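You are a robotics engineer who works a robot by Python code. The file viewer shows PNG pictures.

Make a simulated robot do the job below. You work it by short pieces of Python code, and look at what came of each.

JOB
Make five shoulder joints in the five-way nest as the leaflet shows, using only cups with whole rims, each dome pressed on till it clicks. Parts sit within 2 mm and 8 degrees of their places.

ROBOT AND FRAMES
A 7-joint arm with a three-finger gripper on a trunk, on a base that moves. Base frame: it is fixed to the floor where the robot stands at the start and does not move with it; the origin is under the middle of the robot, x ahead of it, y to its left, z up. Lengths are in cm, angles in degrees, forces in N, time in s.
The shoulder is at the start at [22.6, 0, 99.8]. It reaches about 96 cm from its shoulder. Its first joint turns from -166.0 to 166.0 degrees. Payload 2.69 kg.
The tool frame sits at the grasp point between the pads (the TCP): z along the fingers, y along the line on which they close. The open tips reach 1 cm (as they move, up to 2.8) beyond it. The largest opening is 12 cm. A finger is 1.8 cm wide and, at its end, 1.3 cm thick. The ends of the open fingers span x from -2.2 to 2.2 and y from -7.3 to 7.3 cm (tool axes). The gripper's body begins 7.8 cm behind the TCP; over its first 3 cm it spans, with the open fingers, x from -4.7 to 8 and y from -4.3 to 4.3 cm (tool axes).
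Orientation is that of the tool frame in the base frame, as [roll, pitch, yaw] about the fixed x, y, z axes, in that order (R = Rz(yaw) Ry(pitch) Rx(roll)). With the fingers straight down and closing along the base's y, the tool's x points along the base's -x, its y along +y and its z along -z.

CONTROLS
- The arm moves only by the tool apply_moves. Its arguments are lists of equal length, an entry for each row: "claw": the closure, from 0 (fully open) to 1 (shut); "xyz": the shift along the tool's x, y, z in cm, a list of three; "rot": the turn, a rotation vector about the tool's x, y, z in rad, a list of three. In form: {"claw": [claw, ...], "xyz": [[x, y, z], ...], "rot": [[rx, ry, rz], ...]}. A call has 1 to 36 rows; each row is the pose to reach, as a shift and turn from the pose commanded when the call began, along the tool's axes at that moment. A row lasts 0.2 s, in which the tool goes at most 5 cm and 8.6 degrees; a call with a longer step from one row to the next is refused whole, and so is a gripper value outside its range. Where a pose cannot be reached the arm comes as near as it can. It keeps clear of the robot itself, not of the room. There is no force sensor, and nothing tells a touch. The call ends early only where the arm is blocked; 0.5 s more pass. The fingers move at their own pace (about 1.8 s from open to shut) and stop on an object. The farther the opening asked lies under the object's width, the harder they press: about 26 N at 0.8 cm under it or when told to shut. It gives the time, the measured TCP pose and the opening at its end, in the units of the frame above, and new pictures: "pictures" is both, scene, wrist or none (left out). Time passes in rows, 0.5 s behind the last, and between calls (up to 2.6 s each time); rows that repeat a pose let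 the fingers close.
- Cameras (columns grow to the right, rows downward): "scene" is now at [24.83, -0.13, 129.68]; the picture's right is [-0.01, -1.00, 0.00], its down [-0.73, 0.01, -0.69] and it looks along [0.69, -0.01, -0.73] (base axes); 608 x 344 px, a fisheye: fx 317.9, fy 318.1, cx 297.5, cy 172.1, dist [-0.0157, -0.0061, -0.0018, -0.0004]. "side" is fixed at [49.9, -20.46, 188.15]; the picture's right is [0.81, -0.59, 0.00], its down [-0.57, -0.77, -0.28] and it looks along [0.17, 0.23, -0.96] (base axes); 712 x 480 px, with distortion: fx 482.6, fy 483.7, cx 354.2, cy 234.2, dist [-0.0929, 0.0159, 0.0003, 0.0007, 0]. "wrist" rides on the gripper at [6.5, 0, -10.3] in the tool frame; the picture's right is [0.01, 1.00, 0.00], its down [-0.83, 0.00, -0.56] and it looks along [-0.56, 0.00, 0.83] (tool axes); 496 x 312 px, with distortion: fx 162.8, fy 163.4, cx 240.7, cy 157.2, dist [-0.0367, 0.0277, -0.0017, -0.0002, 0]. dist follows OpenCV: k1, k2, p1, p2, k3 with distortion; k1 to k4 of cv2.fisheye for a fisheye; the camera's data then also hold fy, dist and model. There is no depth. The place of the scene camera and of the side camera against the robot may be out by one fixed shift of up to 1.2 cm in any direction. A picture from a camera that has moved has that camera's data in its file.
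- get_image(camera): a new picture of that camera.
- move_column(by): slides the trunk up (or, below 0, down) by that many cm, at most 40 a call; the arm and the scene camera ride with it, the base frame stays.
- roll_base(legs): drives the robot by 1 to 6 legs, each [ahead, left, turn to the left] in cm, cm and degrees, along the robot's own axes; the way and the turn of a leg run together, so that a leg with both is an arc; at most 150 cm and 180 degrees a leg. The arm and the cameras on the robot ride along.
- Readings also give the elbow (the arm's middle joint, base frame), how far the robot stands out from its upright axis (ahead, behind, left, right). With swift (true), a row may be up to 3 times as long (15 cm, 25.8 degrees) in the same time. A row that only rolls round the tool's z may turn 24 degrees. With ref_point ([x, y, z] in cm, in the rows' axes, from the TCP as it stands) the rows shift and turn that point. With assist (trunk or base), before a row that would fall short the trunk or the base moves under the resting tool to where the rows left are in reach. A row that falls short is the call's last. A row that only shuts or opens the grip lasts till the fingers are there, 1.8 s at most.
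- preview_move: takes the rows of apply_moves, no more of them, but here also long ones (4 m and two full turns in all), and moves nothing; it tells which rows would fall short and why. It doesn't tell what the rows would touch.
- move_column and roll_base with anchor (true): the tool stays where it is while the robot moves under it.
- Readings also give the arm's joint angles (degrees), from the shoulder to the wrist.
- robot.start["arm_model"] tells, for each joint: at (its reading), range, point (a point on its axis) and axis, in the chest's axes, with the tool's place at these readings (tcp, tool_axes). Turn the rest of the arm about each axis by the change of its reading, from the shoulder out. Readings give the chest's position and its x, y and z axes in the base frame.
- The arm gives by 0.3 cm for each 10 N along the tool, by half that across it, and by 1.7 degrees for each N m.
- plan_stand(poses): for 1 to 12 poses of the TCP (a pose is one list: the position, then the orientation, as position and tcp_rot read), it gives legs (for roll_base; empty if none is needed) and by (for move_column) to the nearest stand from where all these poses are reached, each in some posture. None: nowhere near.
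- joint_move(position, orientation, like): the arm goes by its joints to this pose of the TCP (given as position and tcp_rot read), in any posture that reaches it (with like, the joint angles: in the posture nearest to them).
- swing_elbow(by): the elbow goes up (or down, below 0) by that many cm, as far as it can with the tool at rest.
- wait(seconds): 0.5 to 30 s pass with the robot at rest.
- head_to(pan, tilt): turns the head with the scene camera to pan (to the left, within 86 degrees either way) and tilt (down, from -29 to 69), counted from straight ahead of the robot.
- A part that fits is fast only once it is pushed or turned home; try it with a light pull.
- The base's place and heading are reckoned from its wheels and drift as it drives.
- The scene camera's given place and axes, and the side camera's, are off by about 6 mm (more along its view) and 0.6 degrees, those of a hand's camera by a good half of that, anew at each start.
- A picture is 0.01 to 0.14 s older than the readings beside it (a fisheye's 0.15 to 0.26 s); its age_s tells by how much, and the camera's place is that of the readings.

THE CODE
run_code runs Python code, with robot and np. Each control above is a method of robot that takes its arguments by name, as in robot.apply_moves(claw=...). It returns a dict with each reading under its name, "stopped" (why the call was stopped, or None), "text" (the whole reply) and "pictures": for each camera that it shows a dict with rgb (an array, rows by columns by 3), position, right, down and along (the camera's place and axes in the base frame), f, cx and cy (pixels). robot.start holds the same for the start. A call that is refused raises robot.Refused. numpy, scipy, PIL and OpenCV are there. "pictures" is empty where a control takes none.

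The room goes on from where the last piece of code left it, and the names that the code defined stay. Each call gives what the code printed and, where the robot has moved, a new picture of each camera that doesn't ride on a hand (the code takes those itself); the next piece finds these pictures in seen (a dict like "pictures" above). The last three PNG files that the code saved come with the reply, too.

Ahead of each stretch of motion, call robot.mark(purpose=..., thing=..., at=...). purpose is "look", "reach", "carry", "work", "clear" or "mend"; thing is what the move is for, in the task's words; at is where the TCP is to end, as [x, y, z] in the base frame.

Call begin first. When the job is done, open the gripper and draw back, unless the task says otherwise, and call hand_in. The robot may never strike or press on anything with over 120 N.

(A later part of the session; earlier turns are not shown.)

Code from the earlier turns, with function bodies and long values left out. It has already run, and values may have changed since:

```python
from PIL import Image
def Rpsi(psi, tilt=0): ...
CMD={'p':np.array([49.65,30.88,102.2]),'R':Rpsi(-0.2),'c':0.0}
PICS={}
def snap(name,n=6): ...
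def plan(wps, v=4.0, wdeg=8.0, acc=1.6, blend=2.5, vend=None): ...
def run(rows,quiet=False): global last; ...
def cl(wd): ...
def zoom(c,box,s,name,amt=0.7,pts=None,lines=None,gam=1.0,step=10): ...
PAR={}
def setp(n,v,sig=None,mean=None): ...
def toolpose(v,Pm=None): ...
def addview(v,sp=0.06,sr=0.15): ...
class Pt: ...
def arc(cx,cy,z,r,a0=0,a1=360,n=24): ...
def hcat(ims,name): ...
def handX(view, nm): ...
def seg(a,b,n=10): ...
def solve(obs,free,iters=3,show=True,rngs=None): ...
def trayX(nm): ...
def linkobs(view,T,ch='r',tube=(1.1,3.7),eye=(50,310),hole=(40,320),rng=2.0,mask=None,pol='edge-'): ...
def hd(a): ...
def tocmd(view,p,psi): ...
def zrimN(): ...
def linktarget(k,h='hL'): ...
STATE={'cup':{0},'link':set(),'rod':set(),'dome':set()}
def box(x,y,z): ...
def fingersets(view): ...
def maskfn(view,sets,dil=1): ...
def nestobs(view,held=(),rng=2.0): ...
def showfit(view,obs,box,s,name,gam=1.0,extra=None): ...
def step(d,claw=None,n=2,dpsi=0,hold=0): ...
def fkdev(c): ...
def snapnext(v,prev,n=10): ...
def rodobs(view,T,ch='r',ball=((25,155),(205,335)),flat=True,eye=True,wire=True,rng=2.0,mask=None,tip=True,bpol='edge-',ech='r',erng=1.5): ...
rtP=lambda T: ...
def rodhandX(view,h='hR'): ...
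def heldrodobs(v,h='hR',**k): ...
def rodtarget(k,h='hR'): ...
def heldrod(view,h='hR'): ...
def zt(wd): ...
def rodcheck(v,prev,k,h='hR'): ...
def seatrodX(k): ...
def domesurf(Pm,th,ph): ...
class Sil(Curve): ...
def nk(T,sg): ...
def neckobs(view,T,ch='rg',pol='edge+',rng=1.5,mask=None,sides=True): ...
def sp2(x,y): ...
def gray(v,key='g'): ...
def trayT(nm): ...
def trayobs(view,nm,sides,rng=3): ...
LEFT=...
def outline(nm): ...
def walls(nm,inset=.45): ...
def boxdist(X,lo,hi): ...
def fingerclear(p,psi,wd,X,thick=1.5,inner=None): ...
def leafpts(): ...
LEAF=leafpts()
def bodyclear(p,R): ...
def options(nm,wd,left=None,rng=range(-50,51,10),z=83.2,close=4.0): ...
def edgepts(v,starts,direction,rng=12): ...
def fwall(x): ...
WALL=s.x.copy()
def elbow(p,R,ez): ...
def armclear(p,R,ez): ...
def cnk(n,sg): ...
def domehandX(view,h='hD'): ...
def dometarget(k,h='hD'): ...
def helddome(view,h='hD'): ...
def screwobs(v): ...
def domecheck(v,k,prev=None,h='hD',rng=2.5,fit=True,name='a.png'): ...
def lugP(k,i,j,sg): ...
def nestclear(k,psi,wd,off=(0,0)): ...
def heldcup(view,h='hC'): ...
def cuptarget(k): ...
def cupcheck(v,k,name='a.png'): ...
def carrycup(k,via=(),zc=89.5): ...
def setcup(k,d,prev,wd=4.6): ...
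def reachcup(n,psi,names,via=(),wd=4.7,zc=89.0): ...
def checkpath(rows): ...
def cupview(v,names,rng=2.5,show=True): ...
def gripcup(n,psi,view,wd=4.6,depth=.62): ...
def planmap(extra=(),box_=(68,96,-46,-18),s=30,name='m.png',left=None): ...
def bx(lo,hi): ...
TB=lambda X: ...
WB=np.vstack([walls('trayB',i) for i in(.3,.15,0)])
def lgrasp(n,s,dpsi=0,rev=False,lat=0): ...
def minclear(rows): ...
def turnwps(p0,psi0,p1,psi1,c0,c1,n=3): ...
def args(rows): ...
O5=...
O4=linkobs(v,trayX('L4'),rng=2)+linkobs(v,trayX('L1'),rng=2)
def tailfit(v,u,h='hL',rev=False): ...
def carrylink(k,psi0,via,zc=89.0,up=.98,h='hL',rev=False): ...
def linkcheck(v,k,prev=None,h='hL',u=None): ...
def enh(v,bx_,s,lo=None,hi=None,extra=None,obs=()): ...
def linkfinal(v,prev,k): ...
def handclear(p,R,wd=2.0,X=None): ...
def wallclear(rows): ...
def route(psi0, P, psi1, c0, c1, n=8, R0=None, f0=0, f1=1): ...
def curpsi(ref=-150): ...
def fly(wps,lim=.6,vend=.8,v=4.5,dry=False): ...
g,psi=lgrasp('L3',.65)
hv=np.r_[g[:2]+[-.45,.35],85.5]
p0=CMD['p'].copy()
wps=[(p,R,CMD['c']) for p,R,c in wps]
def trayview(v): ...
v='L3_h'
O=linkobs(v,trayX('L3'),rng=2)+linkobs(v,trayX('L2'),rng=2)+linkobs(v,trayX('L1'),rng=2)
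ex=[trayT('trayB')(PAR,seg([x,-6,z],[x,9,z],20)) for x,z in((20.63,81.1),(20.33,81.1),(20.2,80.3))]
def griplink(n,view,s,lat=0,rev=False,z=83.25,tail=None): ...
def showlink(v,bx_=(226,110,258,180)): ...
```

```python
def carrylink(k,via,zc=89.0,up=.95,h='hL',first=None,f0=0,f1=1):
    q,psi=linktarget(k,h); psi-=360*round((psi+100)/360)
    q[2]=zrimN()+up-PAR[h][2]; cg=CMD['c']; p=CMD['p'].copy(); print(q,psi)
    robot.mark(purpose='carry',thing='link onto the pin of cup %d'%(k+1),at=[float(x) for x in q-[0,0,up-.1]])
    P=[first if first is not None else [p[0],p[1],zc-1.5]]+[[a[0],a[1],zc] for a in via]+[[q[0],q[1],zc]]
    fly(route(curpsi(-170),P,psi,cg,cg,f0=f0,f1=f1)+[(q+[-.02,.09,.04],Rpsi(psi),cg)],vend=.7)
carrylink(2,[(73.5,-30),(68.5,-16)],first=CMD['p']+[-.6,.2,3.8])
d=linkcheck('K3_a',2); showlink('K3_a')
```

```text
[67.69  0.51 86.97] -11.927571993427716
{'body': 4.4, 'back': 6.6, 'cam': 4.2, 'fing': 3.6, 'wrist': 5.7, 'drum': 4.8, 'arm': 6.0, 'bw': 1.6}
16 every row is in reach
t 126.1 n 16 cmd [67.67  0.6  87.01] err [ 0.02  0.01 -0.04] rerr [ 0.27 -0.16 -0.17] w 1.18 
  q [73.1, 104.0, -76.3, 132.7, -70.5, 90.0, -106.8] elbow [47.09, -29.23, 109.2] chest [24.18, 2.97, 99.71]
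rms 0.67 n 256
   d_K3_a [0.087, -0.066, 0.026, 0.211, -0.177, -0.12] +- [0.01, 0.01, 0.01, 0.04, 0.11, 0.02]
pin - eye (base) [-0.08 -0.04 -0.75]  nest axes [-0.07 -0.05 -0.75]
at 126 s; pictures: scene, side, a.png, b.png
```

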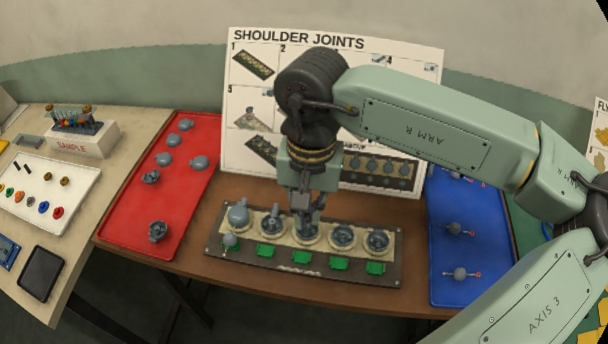

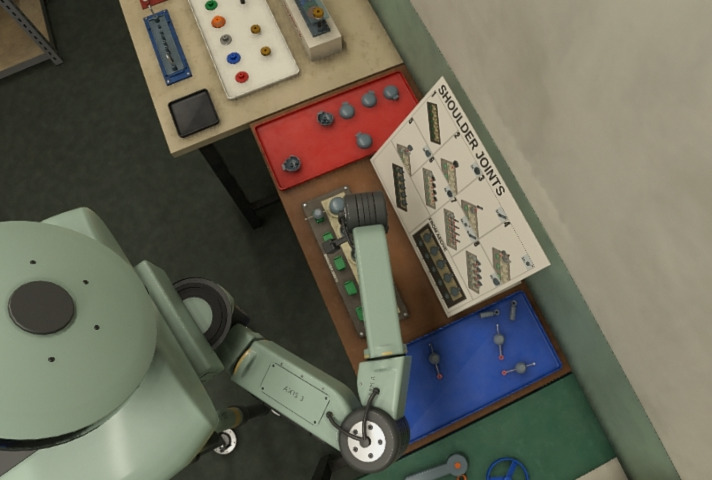

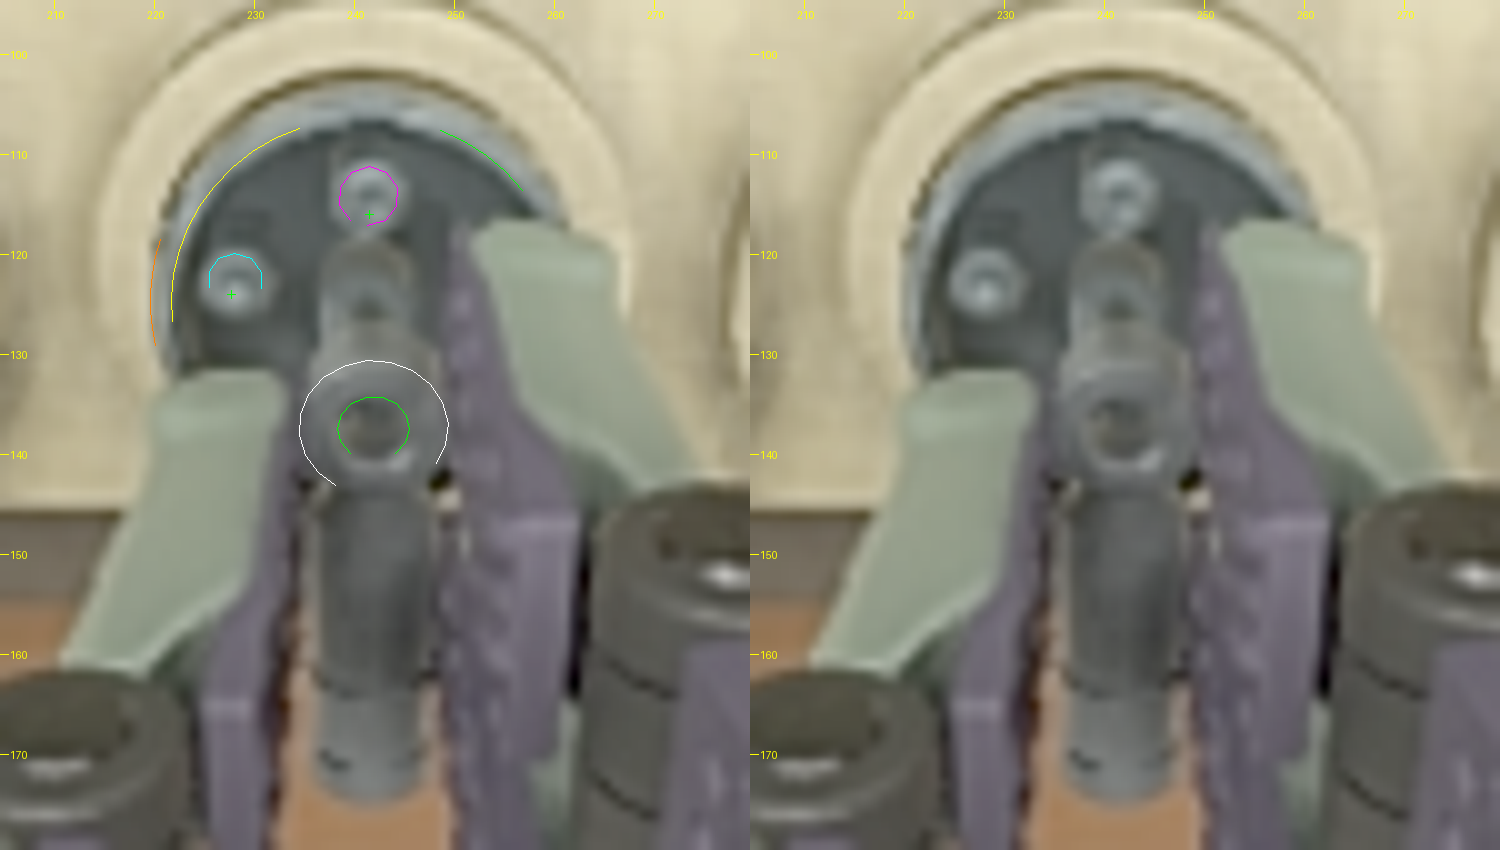

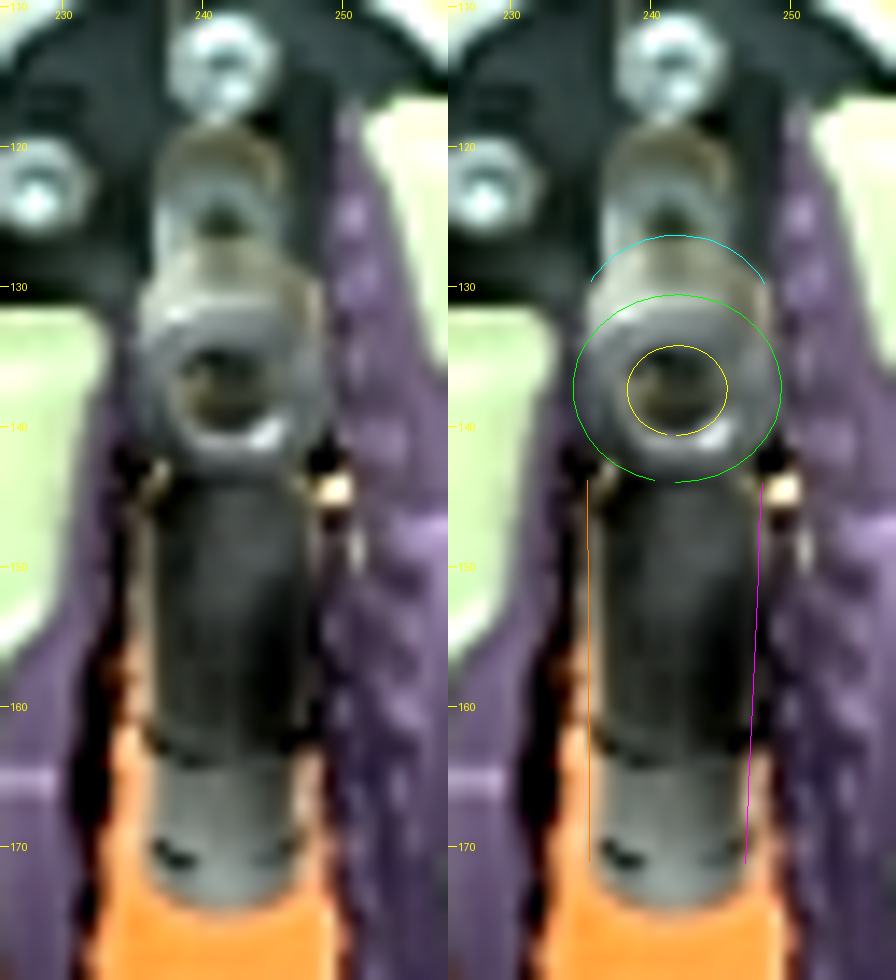

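```python
step([.6*d[0],d[1],-.42],n=2)
d=linkcheck('K3_b',2,'K3_a')
```

```text
t 126.9 n 2 cmd [67.62  0.56 86.59] err [-0.02  0.02 -0.01] rerr [ 0.27 -0.16 -0.17] w 1.18 
  q [73.3, 103.7, -76.8, 133.0, -71.1, 89.8, -106.8] elbow [47.04, -29.69, 108.97] chest [24.18, 2.97, 99.71]
rms 0.7 n 248
   d_K3_b [0.062, -0.12, 0.017, 0.197, -0.1, -0.136] +- [0.01, 0.01, 0.01, 0.04, 0.08, 0.02]
pin - eye (base) [-0.    0.06 -0.32]  nest axes [-0.01  0.05 -0.32]
at 127 s; pictures: scene, side, a.png
```

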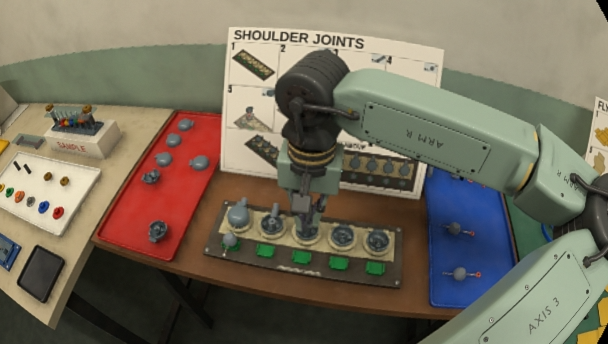

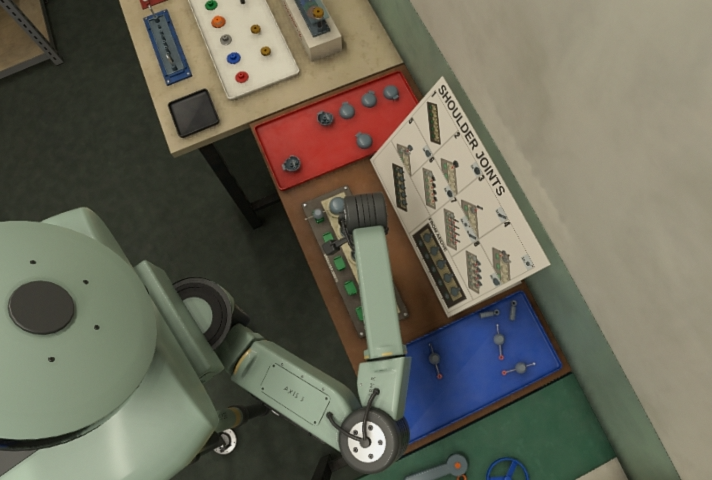

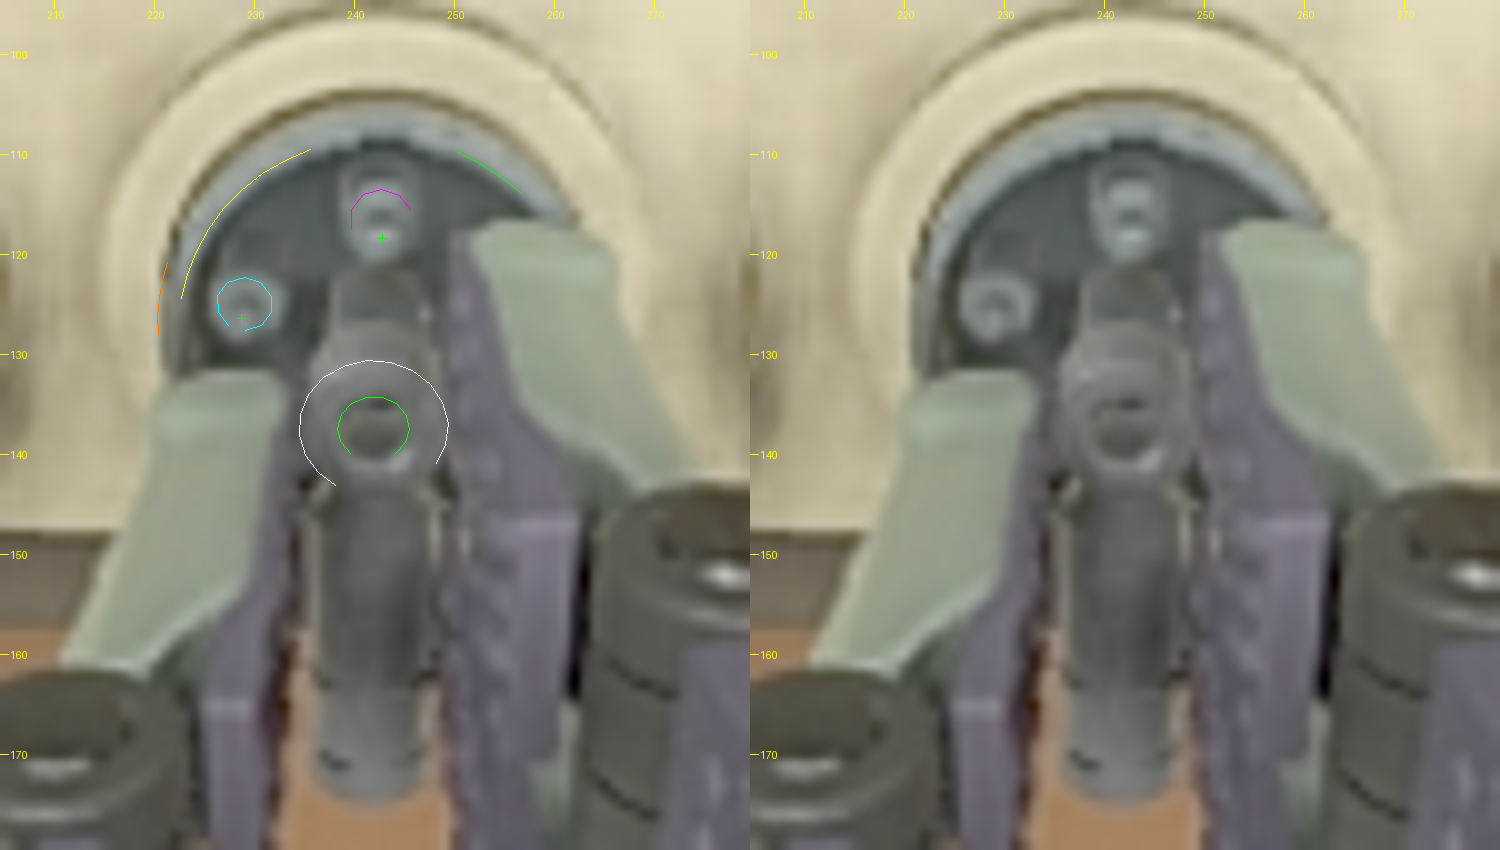

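```python
def setlink(k,d,prev,dz,nm,wd=1.8):
    p=CMD['p']+[d[0],d[1],0]; R=CMD['R']; cg=CMD['c']
    run([(p+[0,0,-dz*f],R,cg) for f in(.2,.6,1)])
    v=nm+'_c'; d=linkcheck(v,k,prev); Image.open('a.png').save('c.png'); pp,_=toolpose(v); print('tips over rim',pp[2]-zt(1.2)-zrimN())
    assert np.hypot(*d[:2])<.1 and abs(PAR['d_'+v][2]-PAR['d_'+prev][2])<.09
    robot.mark(purpose='clear',thing='link',at=[float(x) for x in CMD['p']])
    run([(CMD['p'],CMD['R'],cl(wd))]); STATE['link'].add(k); linkfinal(nm+'_o',v,k)
setlink(2,d*[1,.9,1],'K3_b',.52,'K3')
```

```text
t 127.9 n 3 cmd [67.61  0.61 86.07] err [ 0.01 -0.1   0.05] rerr [ 0.27 -0.16 -0.17] w 1.18 
  q [73.3, 103.3, -77.6, 133.4, -71.8, 89.4, -106.6] elbow [47.3, -29.18, 108.7] chest [24.18, 2.97, 99.71]
rms 0.63 n 243
   d_K3_c [0.069, -0.157, 0.007, 0.204, 0.099, -0.153] +- [0.01, 0.01, 0.01, 0.04, 0.08, 0.02]
pin - eye (base) [0.   0.04 0.21]  nest axes [-0.01  0.04  0.21]
tips over rim 0.4006106646220786
t 128.4 n 1 cmd [67.61  0.61 86.07] err [-0.02  0.01  0.02] rerr [ 0.27 -0.16 -0.17] w 1.83 
  q [73.4, 103.3, -77.5, 133.5, -71.8, 89.4, -106.6] elbow [47.3, -29.18, 108.7] chest [24.17, 2.97, 99.71]
rms 0.59 n 238
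   d_K3_o [-0.003, -0.151, 0.028, 0.223, 0.044, -0.125] +- [0.01, 0.01, 0.01, 0.04, 0.08, 0.02]
   seat2 [-0.023, 0.091, -0.01, 0.39, -0.194, -0.987] +- [0.02, 0.01, 0.03, 0.89, 0.96, 0.86]
rms 1.03 n 49
   sl2 [-0.023, 0.002, 0.16, 1.417, -2.289, -2.662] +- [0.04, 0.02, 0.08, 2.51, 2.07, 0.27]
at 129 s; pictures: scene, side, c.png, a.png
```

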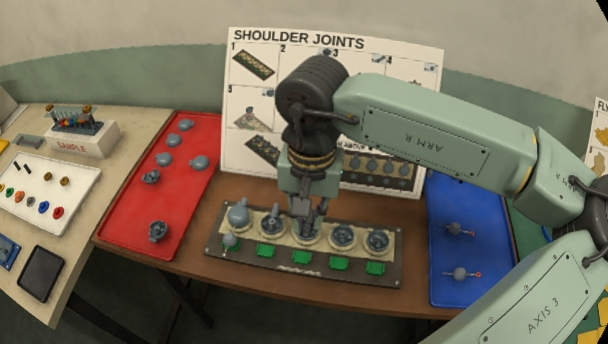

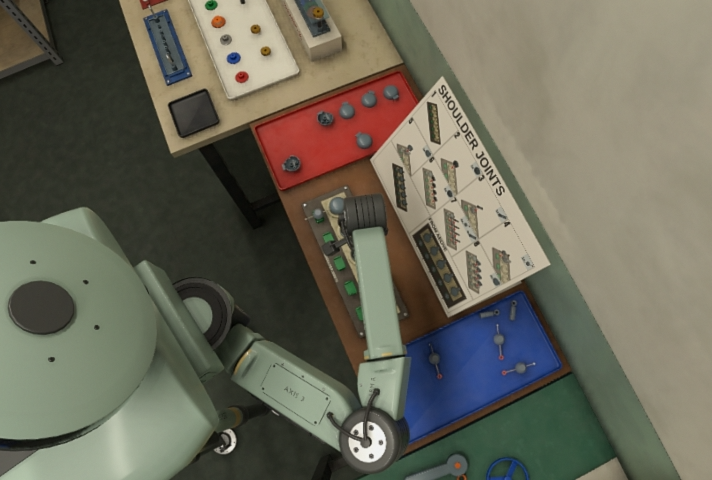

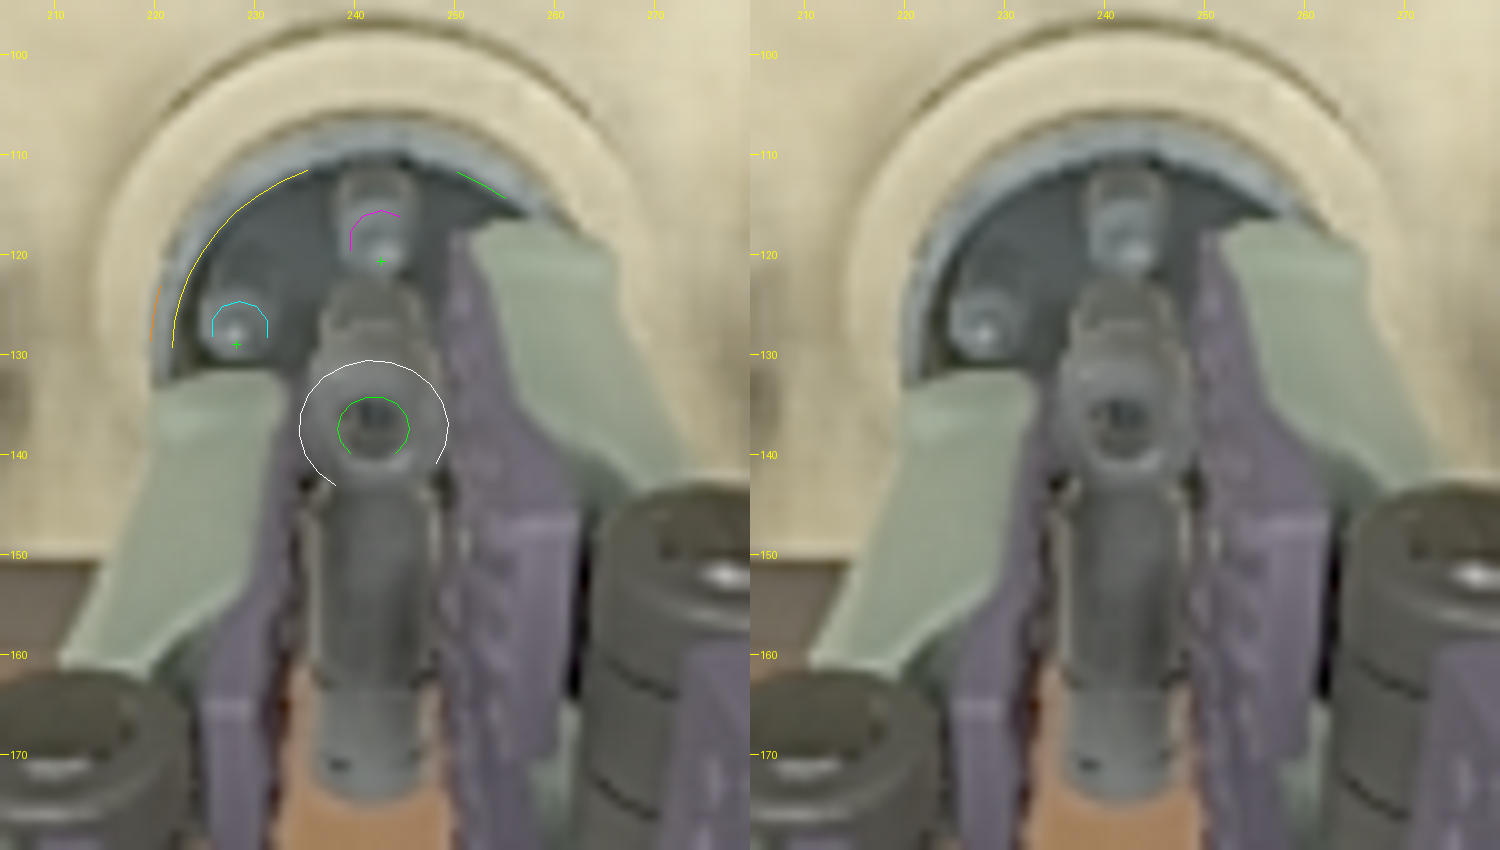

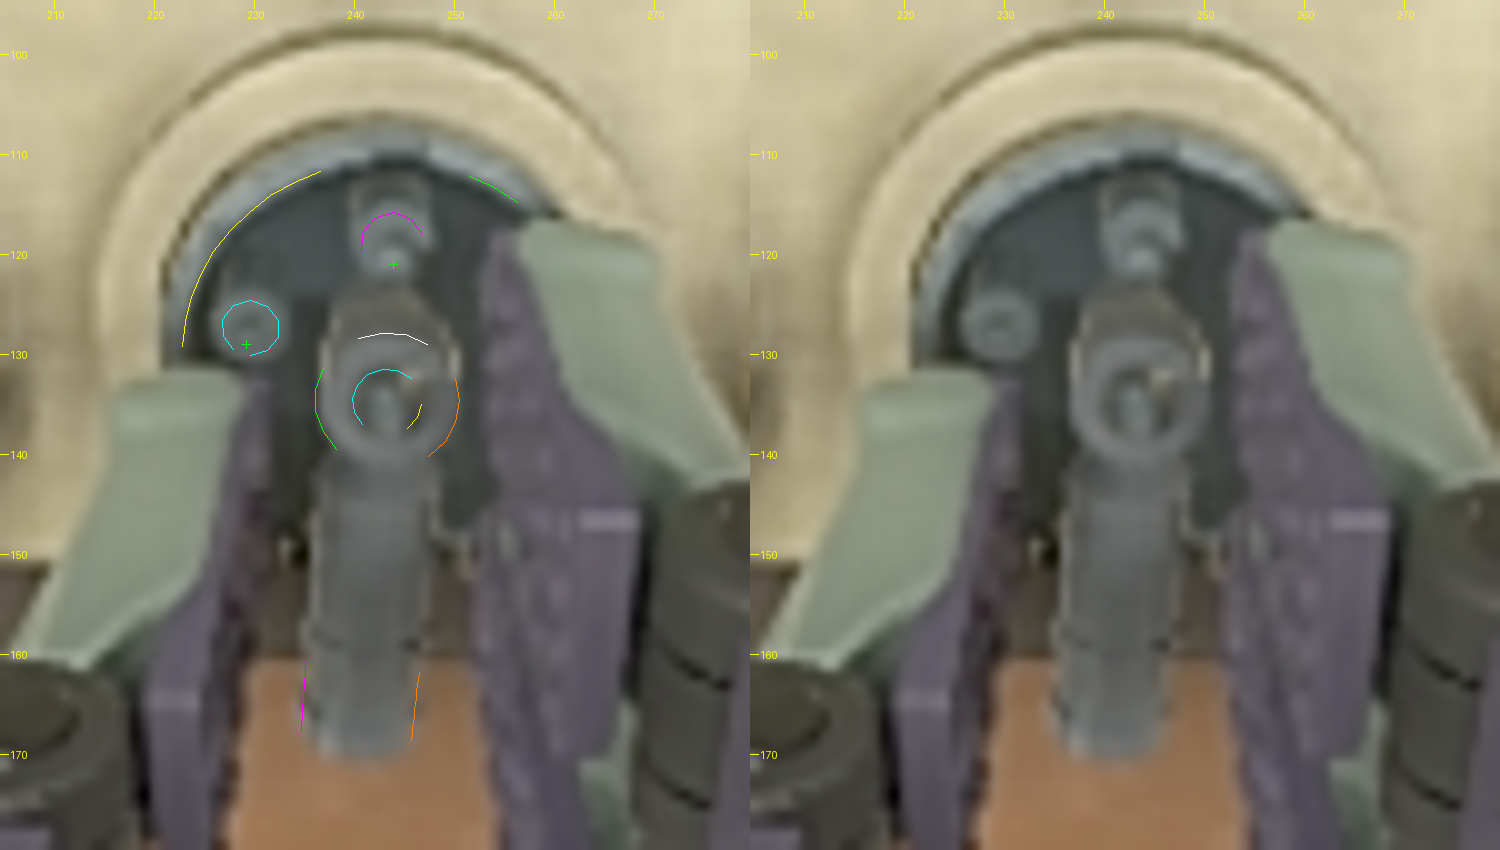

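```python
X=np.vstack([outline(m_) for m_ in LEFT if m_!='R5']); p0=CMD['p'].copy(); b=PAR['R5'][:2]
for psi in(-21,-26,-31,-36):
    g=np.r_[b,83.66]; print(psi,'nb %.2f wall %.2f'%(fingerclear(g,psi,3.1,X),fingerclear(g,psi,3.1,WB,1.35)))
    hv=np.r_[b+[-.2,.25],86.0]
    wps=route(curpsi(),[[p0[0],p0[1],89],[68.5,-16,89.3],[72,-30,89],[hv[0]-1,hv[1]+1,88.6]],psi,CMD['c'],CMD['c'],n=2)+[(hv,Rpsi(psi),CMD['c']),(g,Rpsi(psi),CMD['c'])]
    fly(wps,dry=True)
```

```text
-21 nb 0.76 wall 0.88
{'body': 6.6, 'back': 7.1, 'cam': 10.9, 'fing': 3.7, 'wrist': 9.9, 'drum': 11.8, 'arm': 13.0, 'bw': 6.6}
16 every row is in reach
-26 nb 1.02 wall 0.86
{'body': 6.5, 'back': 7.1, 'cam': 10.8, 'fing': 3.6, 'wrist': 9.9, 'drum': 11.8, 'arm': 13.0, 'bw': 6.5}
16 every row is in reach
-31 nb 1.26 wall 0.85
{'body': 6.5, 'back': 7.1, 'cam': 10.8, 'fing': 3.6, 'wrist': 9.9, 'drum': 11.8, 'arm': 13.0, 'bw': 6.4}
16 every row is in reach
-36 nb 1.48 wall 0.87
{'body': 6.5, 'back': 7.1, 'cam': 10.7, 'fing': 3.5, 'wrist': 9.9, 'drum': 11.8, 'arm': 13.0, 'bw': 6.4}
16 every row is in reach
at 129 s; pictures: scene, side
```

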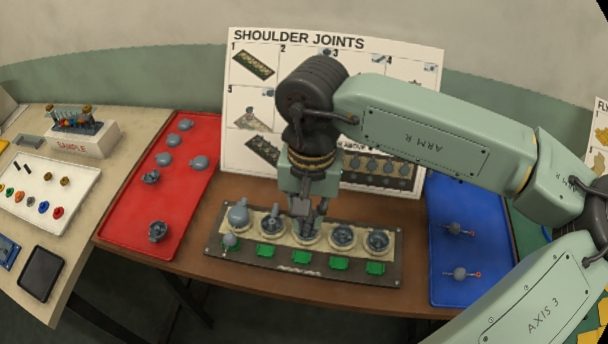

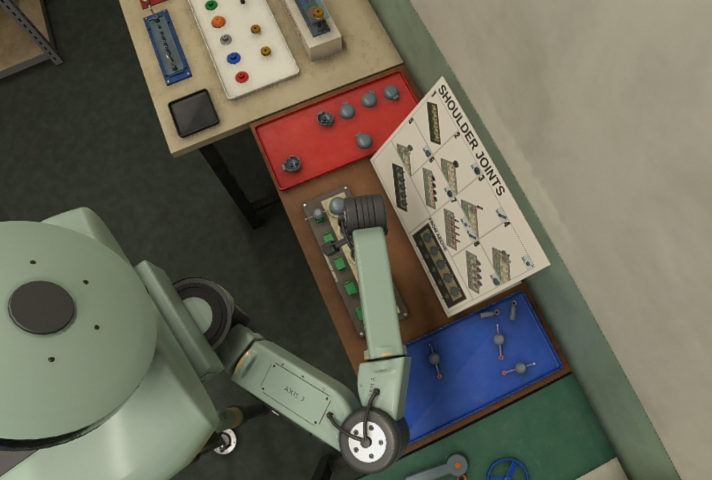

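```python
psi=-23.5
wps=route(curpsi(),[[p0[0],p0[1],89],[68.5,-16,89.3],[72,-30,89],[hv[0]-1,hv[1]+1,88.6]],psi,CMD['c'],cl(3.2),n=2)+[(hv,Rpsi(psi),cl(3.2))]
robot.mark(purpose='reach',thing='ball rod',at=[float(x) for x in g])
fly(wps)
def rodview(n,others=()):
    v=n+'_h'; trayview(v); print(PAR['d_'+v]); m=maskfn(v,fingersets(v),1); b=PAR[n].copy()
    O=rodobs(v,trayX(n),rng=3.5,erng=3,ball=None,flat=False); solve(O,['d_'+v],show=False)
    O=rodobs(v,trayX(n),mask=m); setp(n,b,[.04,.04,1.5])
    for o in others: O+=(linkobs(v,trayX(o),mask=m) if o[0]=='L' else rodobs(v,trayX(o),mask=m))
    solve(O,['d_'+v,n]); showfit(v,O,(150,20,380,200),6,'a.png',gam=.8); return v
rodview('R5',['R4','L2'])
```

```text
{'body': 6.7, 'back': 7.1, 'cam': 10.8, 'fing': 3.8, 'wrist': 9.9, 'drum': 12.0, 'arm': 13.2, 'bw': 6.8}
16 every row is in reach
t 132.0 n 16 cmd [ 80.   -40.39  86.  ] err [ 0.08  0.09 -0.02] rerr [-0.13 -0.05  0.1 ] w 3.18 
  q [77.1, 96.6, -84.4, 67.6, -86.1, 97.7, -165.8] elbow [45.47, -31.28, 104.52] chest [24.01, 3.14, 99.88]
[ 0.11 -0.17 -0.28 -0.38  0.11  0.13]
rms 1.11 n 199
   d_R5_h [0.081, -0.251, -0.183, -0.43, -0.156, -0.224] +- [0.01, 0.02, 0.03, 0.16, 0.15, 0.05]
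   R5 [80.191, -40.661, 158.152] +- [0.01, 0.01, 0.15]
at 132 s; pictures: scene, side, a.png
```

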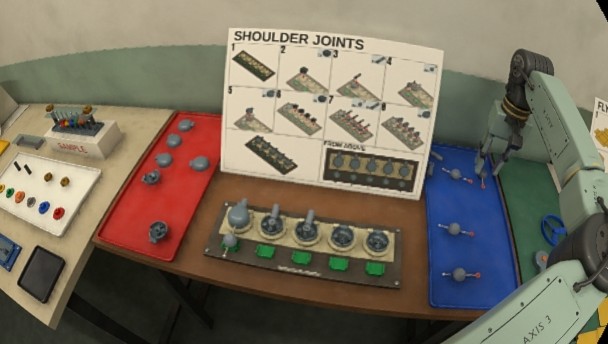

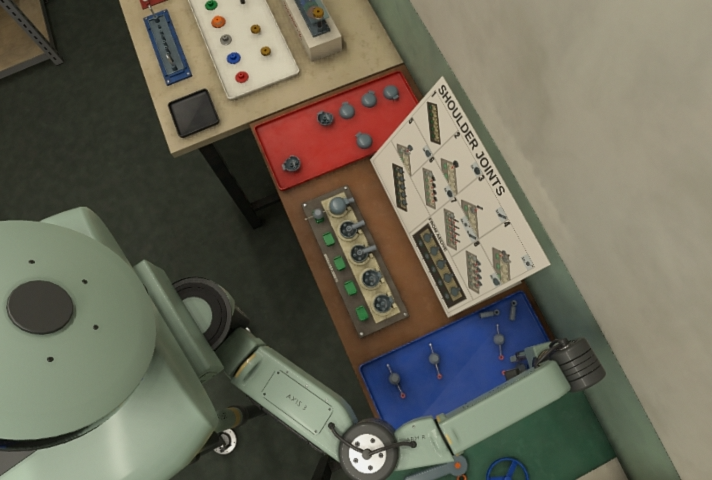

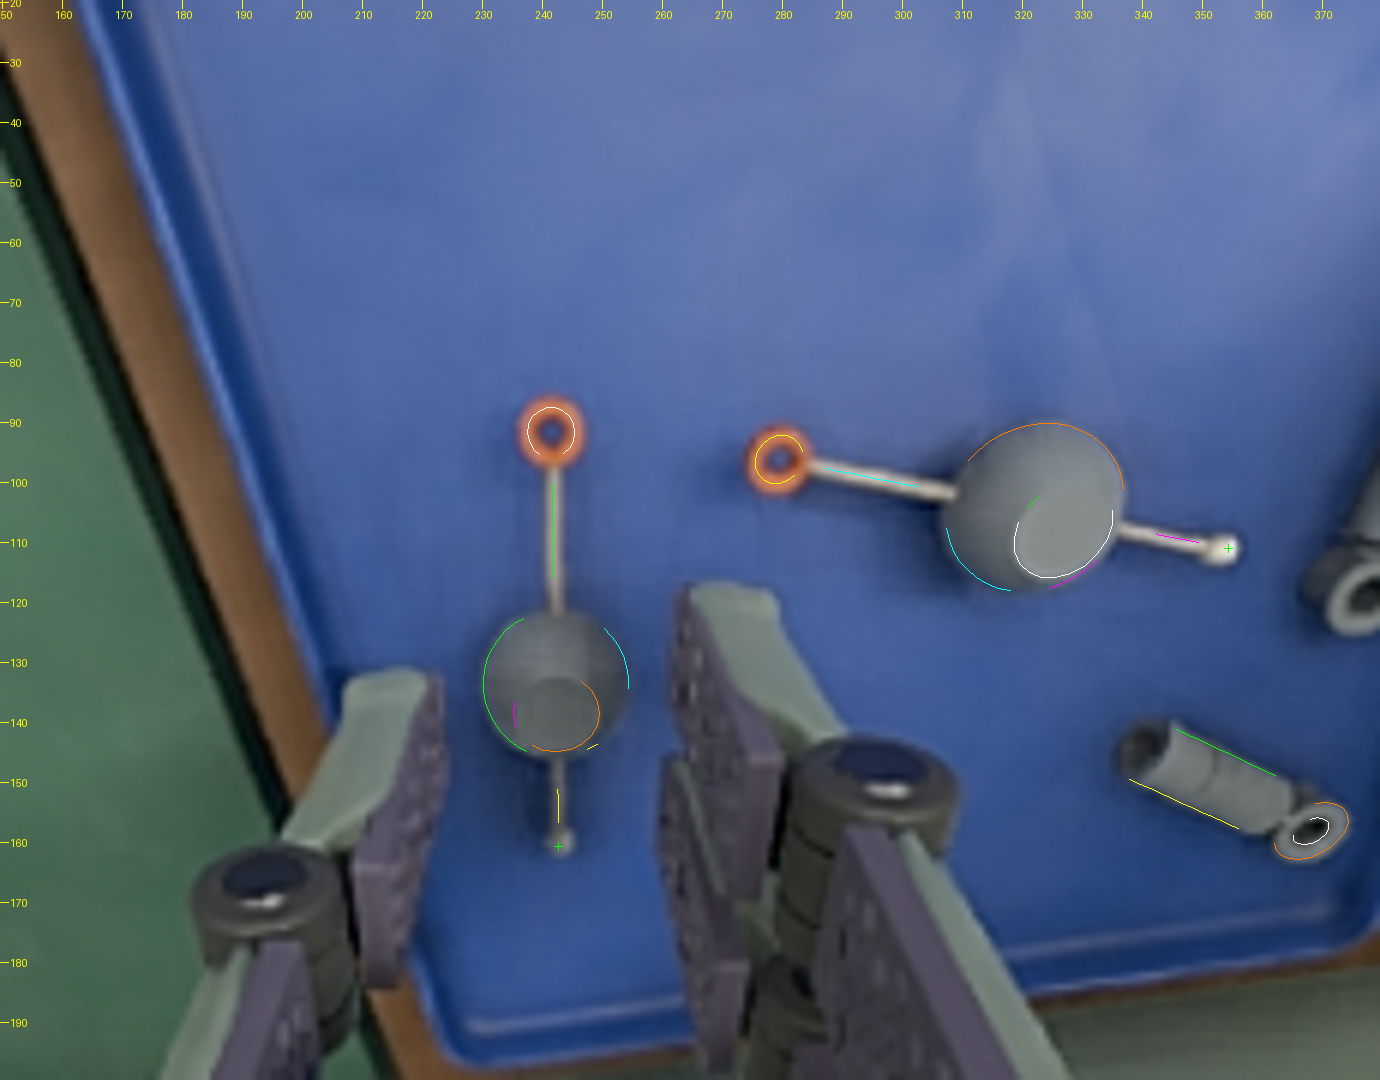

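```python
def griprod(n,view,psi):
    g=np.r_[PAR[n][:2],83.68]; pg,Rg=tocmd(view,g,psi); c=CMD['c']; print(g,pg)
    run(plan([(pg+[0,0,1.1],Rg,c),(pg,Rg,c)],v=1.3,acc=0.5,blend=.3)+[(pg,Rg,cl(1.6))])
    v=n+'_g'; snapnext(v,view,14); LEFT.discard(n); p,R=toolpose(v); print('TCP',p)
    setp('hR',[0,0.02,80.22+PAR['ball'][1]-p[2],0,0,(PAR[n][2]-psi)%360],[.1,.08,.06,2,2,3])
    O=heldrodobs(v); solve(O,['hR']); showfit(v,O,(205,75,280,185),9,'a.png',gam=.7); return v
griprod('R5','R5_h',-23.5)
```

```text
[ 80.19 -40.66  83.68] [ 80.11 -40.41  83.86]
t 134.2 n 6 cmd [ 80.11 -40.41  83.86] err [0.14 0.16 0.09] rerr [-0.17 -0.14 -0.12] w 2.3 
  q [77.2, 95.0, -85.5, 68.1, -87.1, 96.0, -165.5] elbow [45.55, -31.31, 103.19] chest [24.01, 3.14, 99.88]
TCP [ 80.24 -40.69  83.67]
rms 1.12 n 45
   hR [-0.115, 0.044, -2.124, -0.923, 2.654, 182.43] +- [0.02, 0.01, 0.03, 0.72, 1.52, 0.17]
at 134 s; pictures: scene, side, a.png
```

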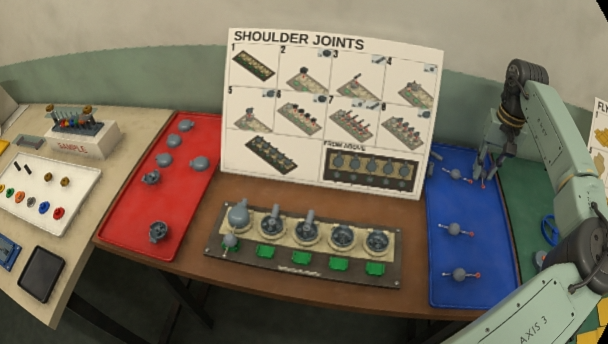

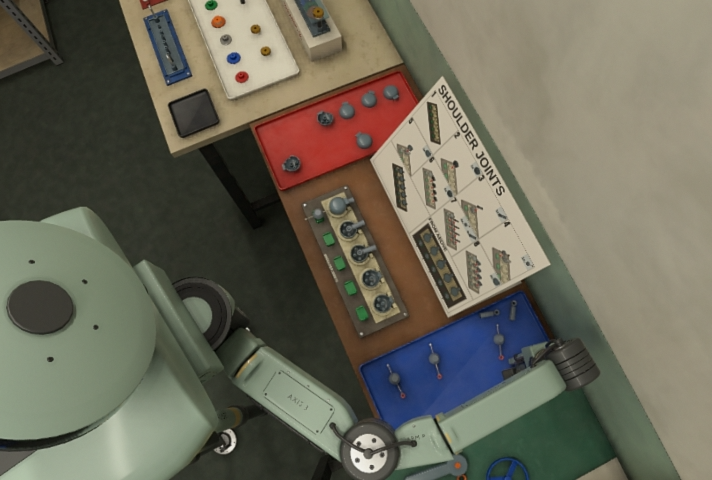

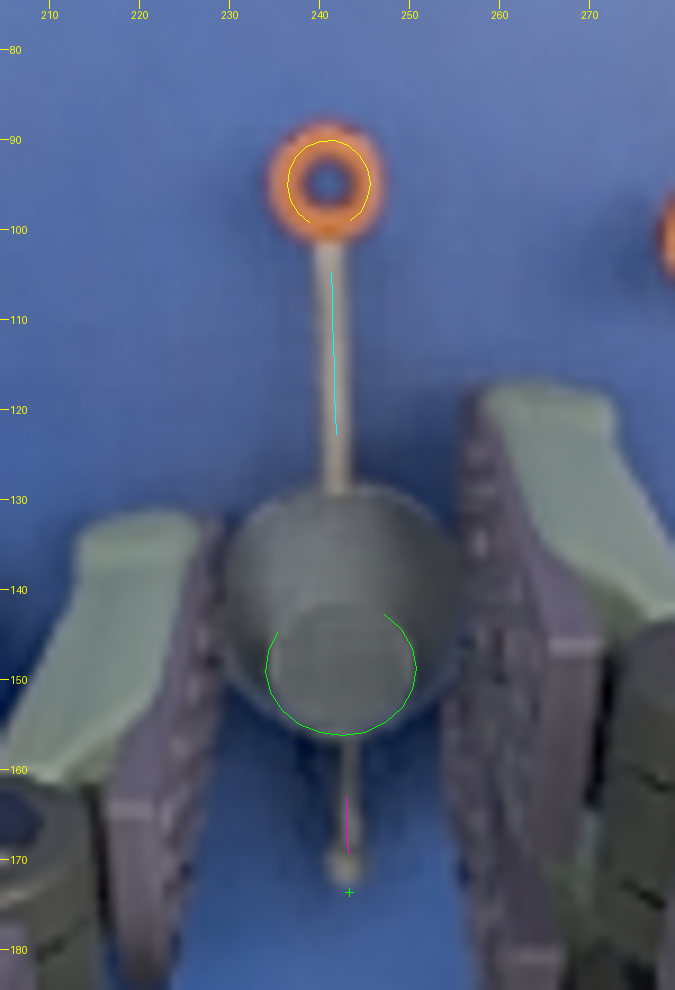

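```python
v='R5_g'; setp('hR',[-.08,0.03,-2.3,0,0,182],[.1,.08,.03,1.5,1,3])
O=heldrodobs(v,flat=False,tip=False)+[Pt(v,rtP(rodhandX(v)),[242.9,170.5])]; solve(O,['hR'])
def carryrod(k,via,zc=89.0,first=None,h='hR'):
    q,psi=rodtarget(k,h); psi-=360*round((psi+190)/360); q[2]=zrimN()+.95-PAR[h][2]; cg=CMD['c']; p=CMD['p'].copy(); print(q,psi)
    robot.mark(purpose='carry',thing='ball rod onto the front pin of cup %d'%(k+1),at=[float(x) for x in q-[0,0,.87]])
    P=[first if first is not None else [p[0],p[1],zc-1.5]]+[[a[0],a[1],zc] for a in via]+[[q[0],q[1],zc-.5]]
    fly(route(curpsi(-175),P,psi,cg,cg)+[(q+[-.02,.09,.0],Rpsi(psi),cg)],vend=.7)
    v='Q%d_a'%(k+1); snap(v,12); addview(v,.2,.35); solve(nestobs(v,heldrod(v))+screwobs(v),['d_'+v],show=False); return rodcheck(v,None,k)
d,db=carryrod(1,[(71,-29),(65,-12)])
```

```text
rms 0.69 n 26
   hR [-0.14, 0.03, -2.315, -0.304, -0.633, 182.224] +- [0.02, 0.02, 0.03, 1.49, 0.74, 0.32]
[63.21  7.88 86.19] -194.33192285078482
{'body': 7.6, 'back': 10.0, 'cam': 10.4, 'fing': 5.1, 'wrist': 9.8, 'drum': 11.6, 'arm': 12.8, 'bw': 6.7}
27 every row is in reach
t 139.9 n 27 cmd [63.19  7.97 86.19] err [-0.06  0.    0.1 ] rerr [ 0.17 -0.15  0.13] w 2.3 
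  q [64.0, 105.4, -75.5, 140.4, -69.3, 86.8, 91.8] elbow [52.24, -26.69, 110.51] chest [24.01, 3.14, 99.9]
rms 0.67 n 217
   d_Q2_a [0.061, -0.105, 0.088, 0.464, 0.51, 0.27] +- [0.01, 0.01, 0.01, 0.06, 0.11, 0.02]
rms 1.37 n 37
   hR [-0.1, 0.026, -2.269, 0.195, 0.118, 182.442] +- [0.02, 0.02, 0.02, 1.01, 0.67, 0.28]
pin top - eye centre (base) [ 0.   -0.05 -0.58]  nest axes [ 0.01 -0.05 -0.58]  ball place - ball [-0.   -0.05 -1.08]
at 140 s; pictures: scene, side, a.png
```

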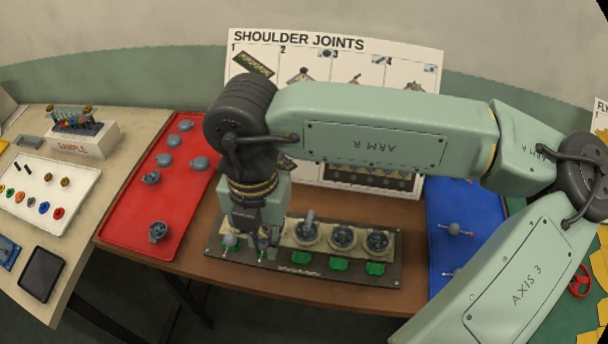

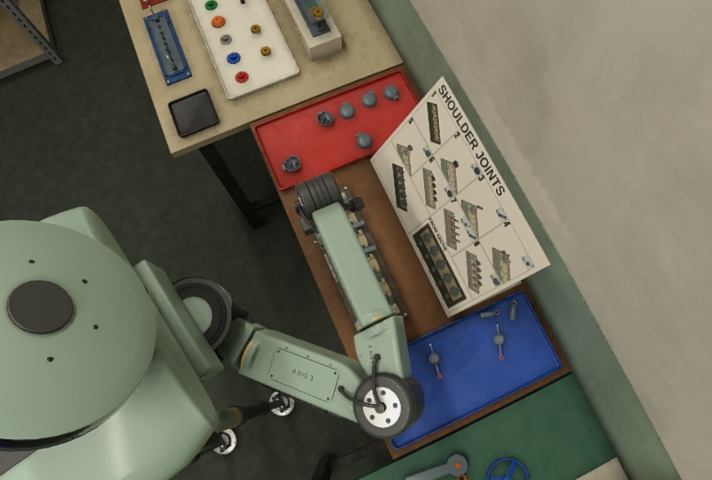

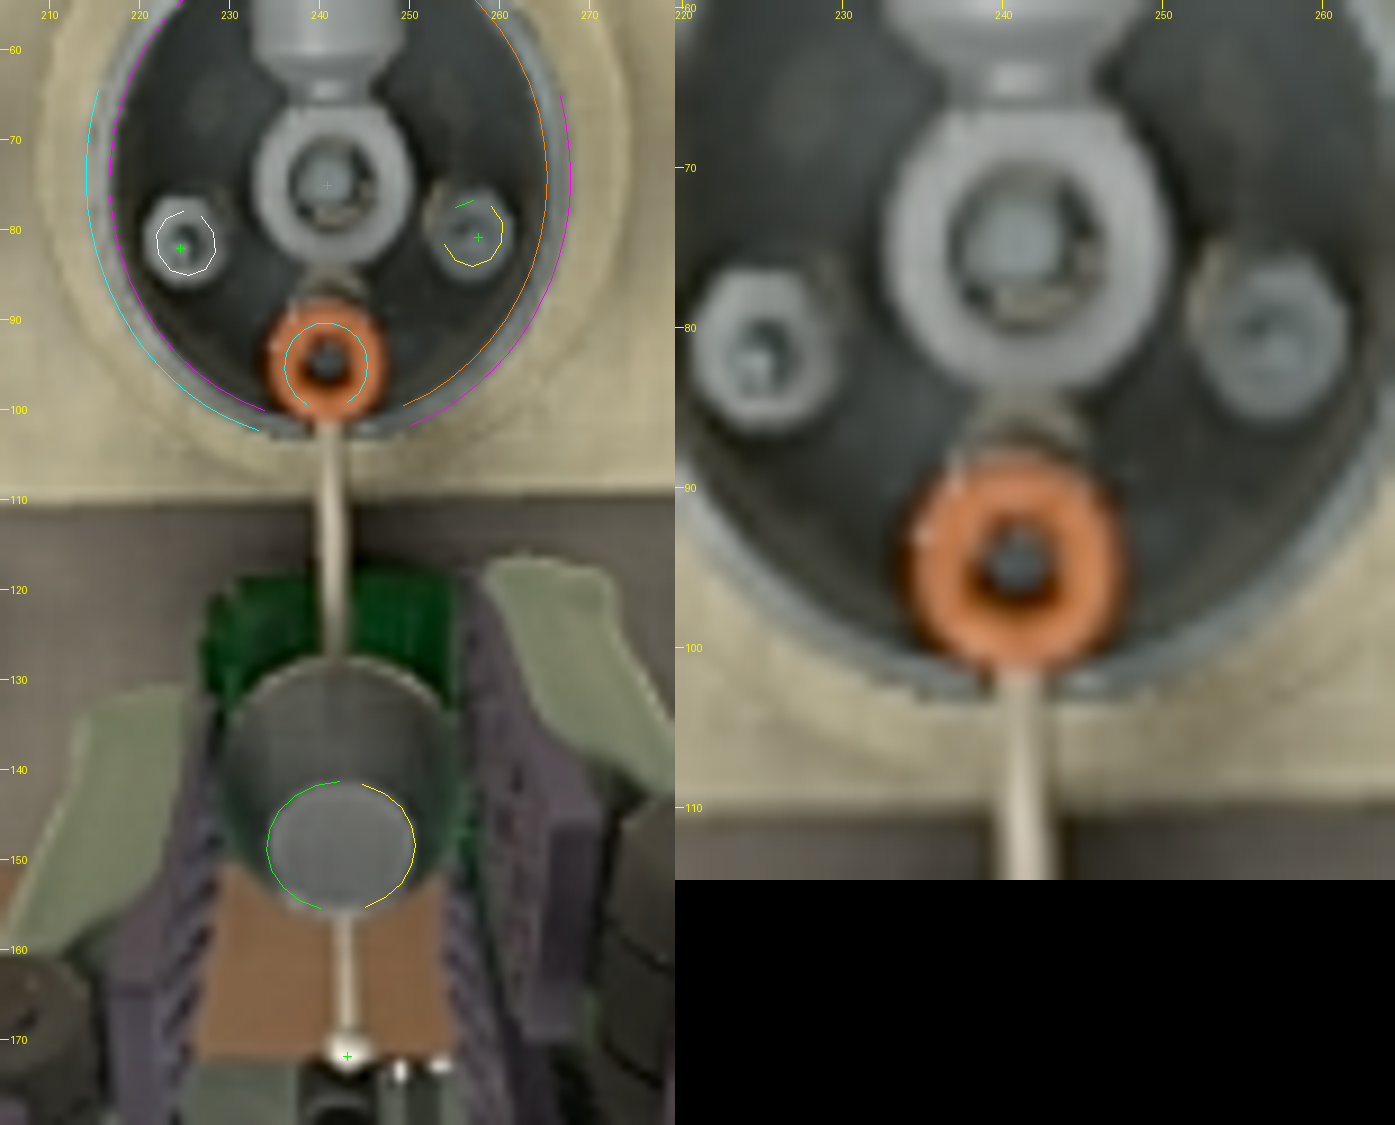

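```python
step([d[0],.7*d[1],-.33],n=2)
d,db=rodcheck('Q2_b','Q2_a',1)
```

```text
t 140.7 n 2 cmd [63.2   7.93 85.86] err [-0.01  0.1  -0.09] rerr [ 0.14 -0.24  0.23] w 2.3 
  q [64.1, 105.2, -76.2, 140.7, -70.1, 86.4, 91.7] elbow [52.29, -26.68, 110.28] chest [24.01, 3.13, 99.89]
rms 0.62 n 214
   d_Q2_b [0.072, -0.167, -0.036, 0.568, 0.43, 0.344] +- [0.01, 0.01, 0.01, 0.05, 0.08, 0.02]
rms 1.35 n 37
   hR [-0.098, 0.024, -2.268, 0.147, 0.23, 182.377] +- [0.02, 0.02, 0.02, 1.01, 0.67, 0.28]
pin top - eye centre (base) [-0.01  0.04 -0.12]  nest axes [-0.02  0.04 -0.12]  ball place - ball [-0.04  0.04 -0.63]
at 141 s; pictures: scene, side, a.png
```

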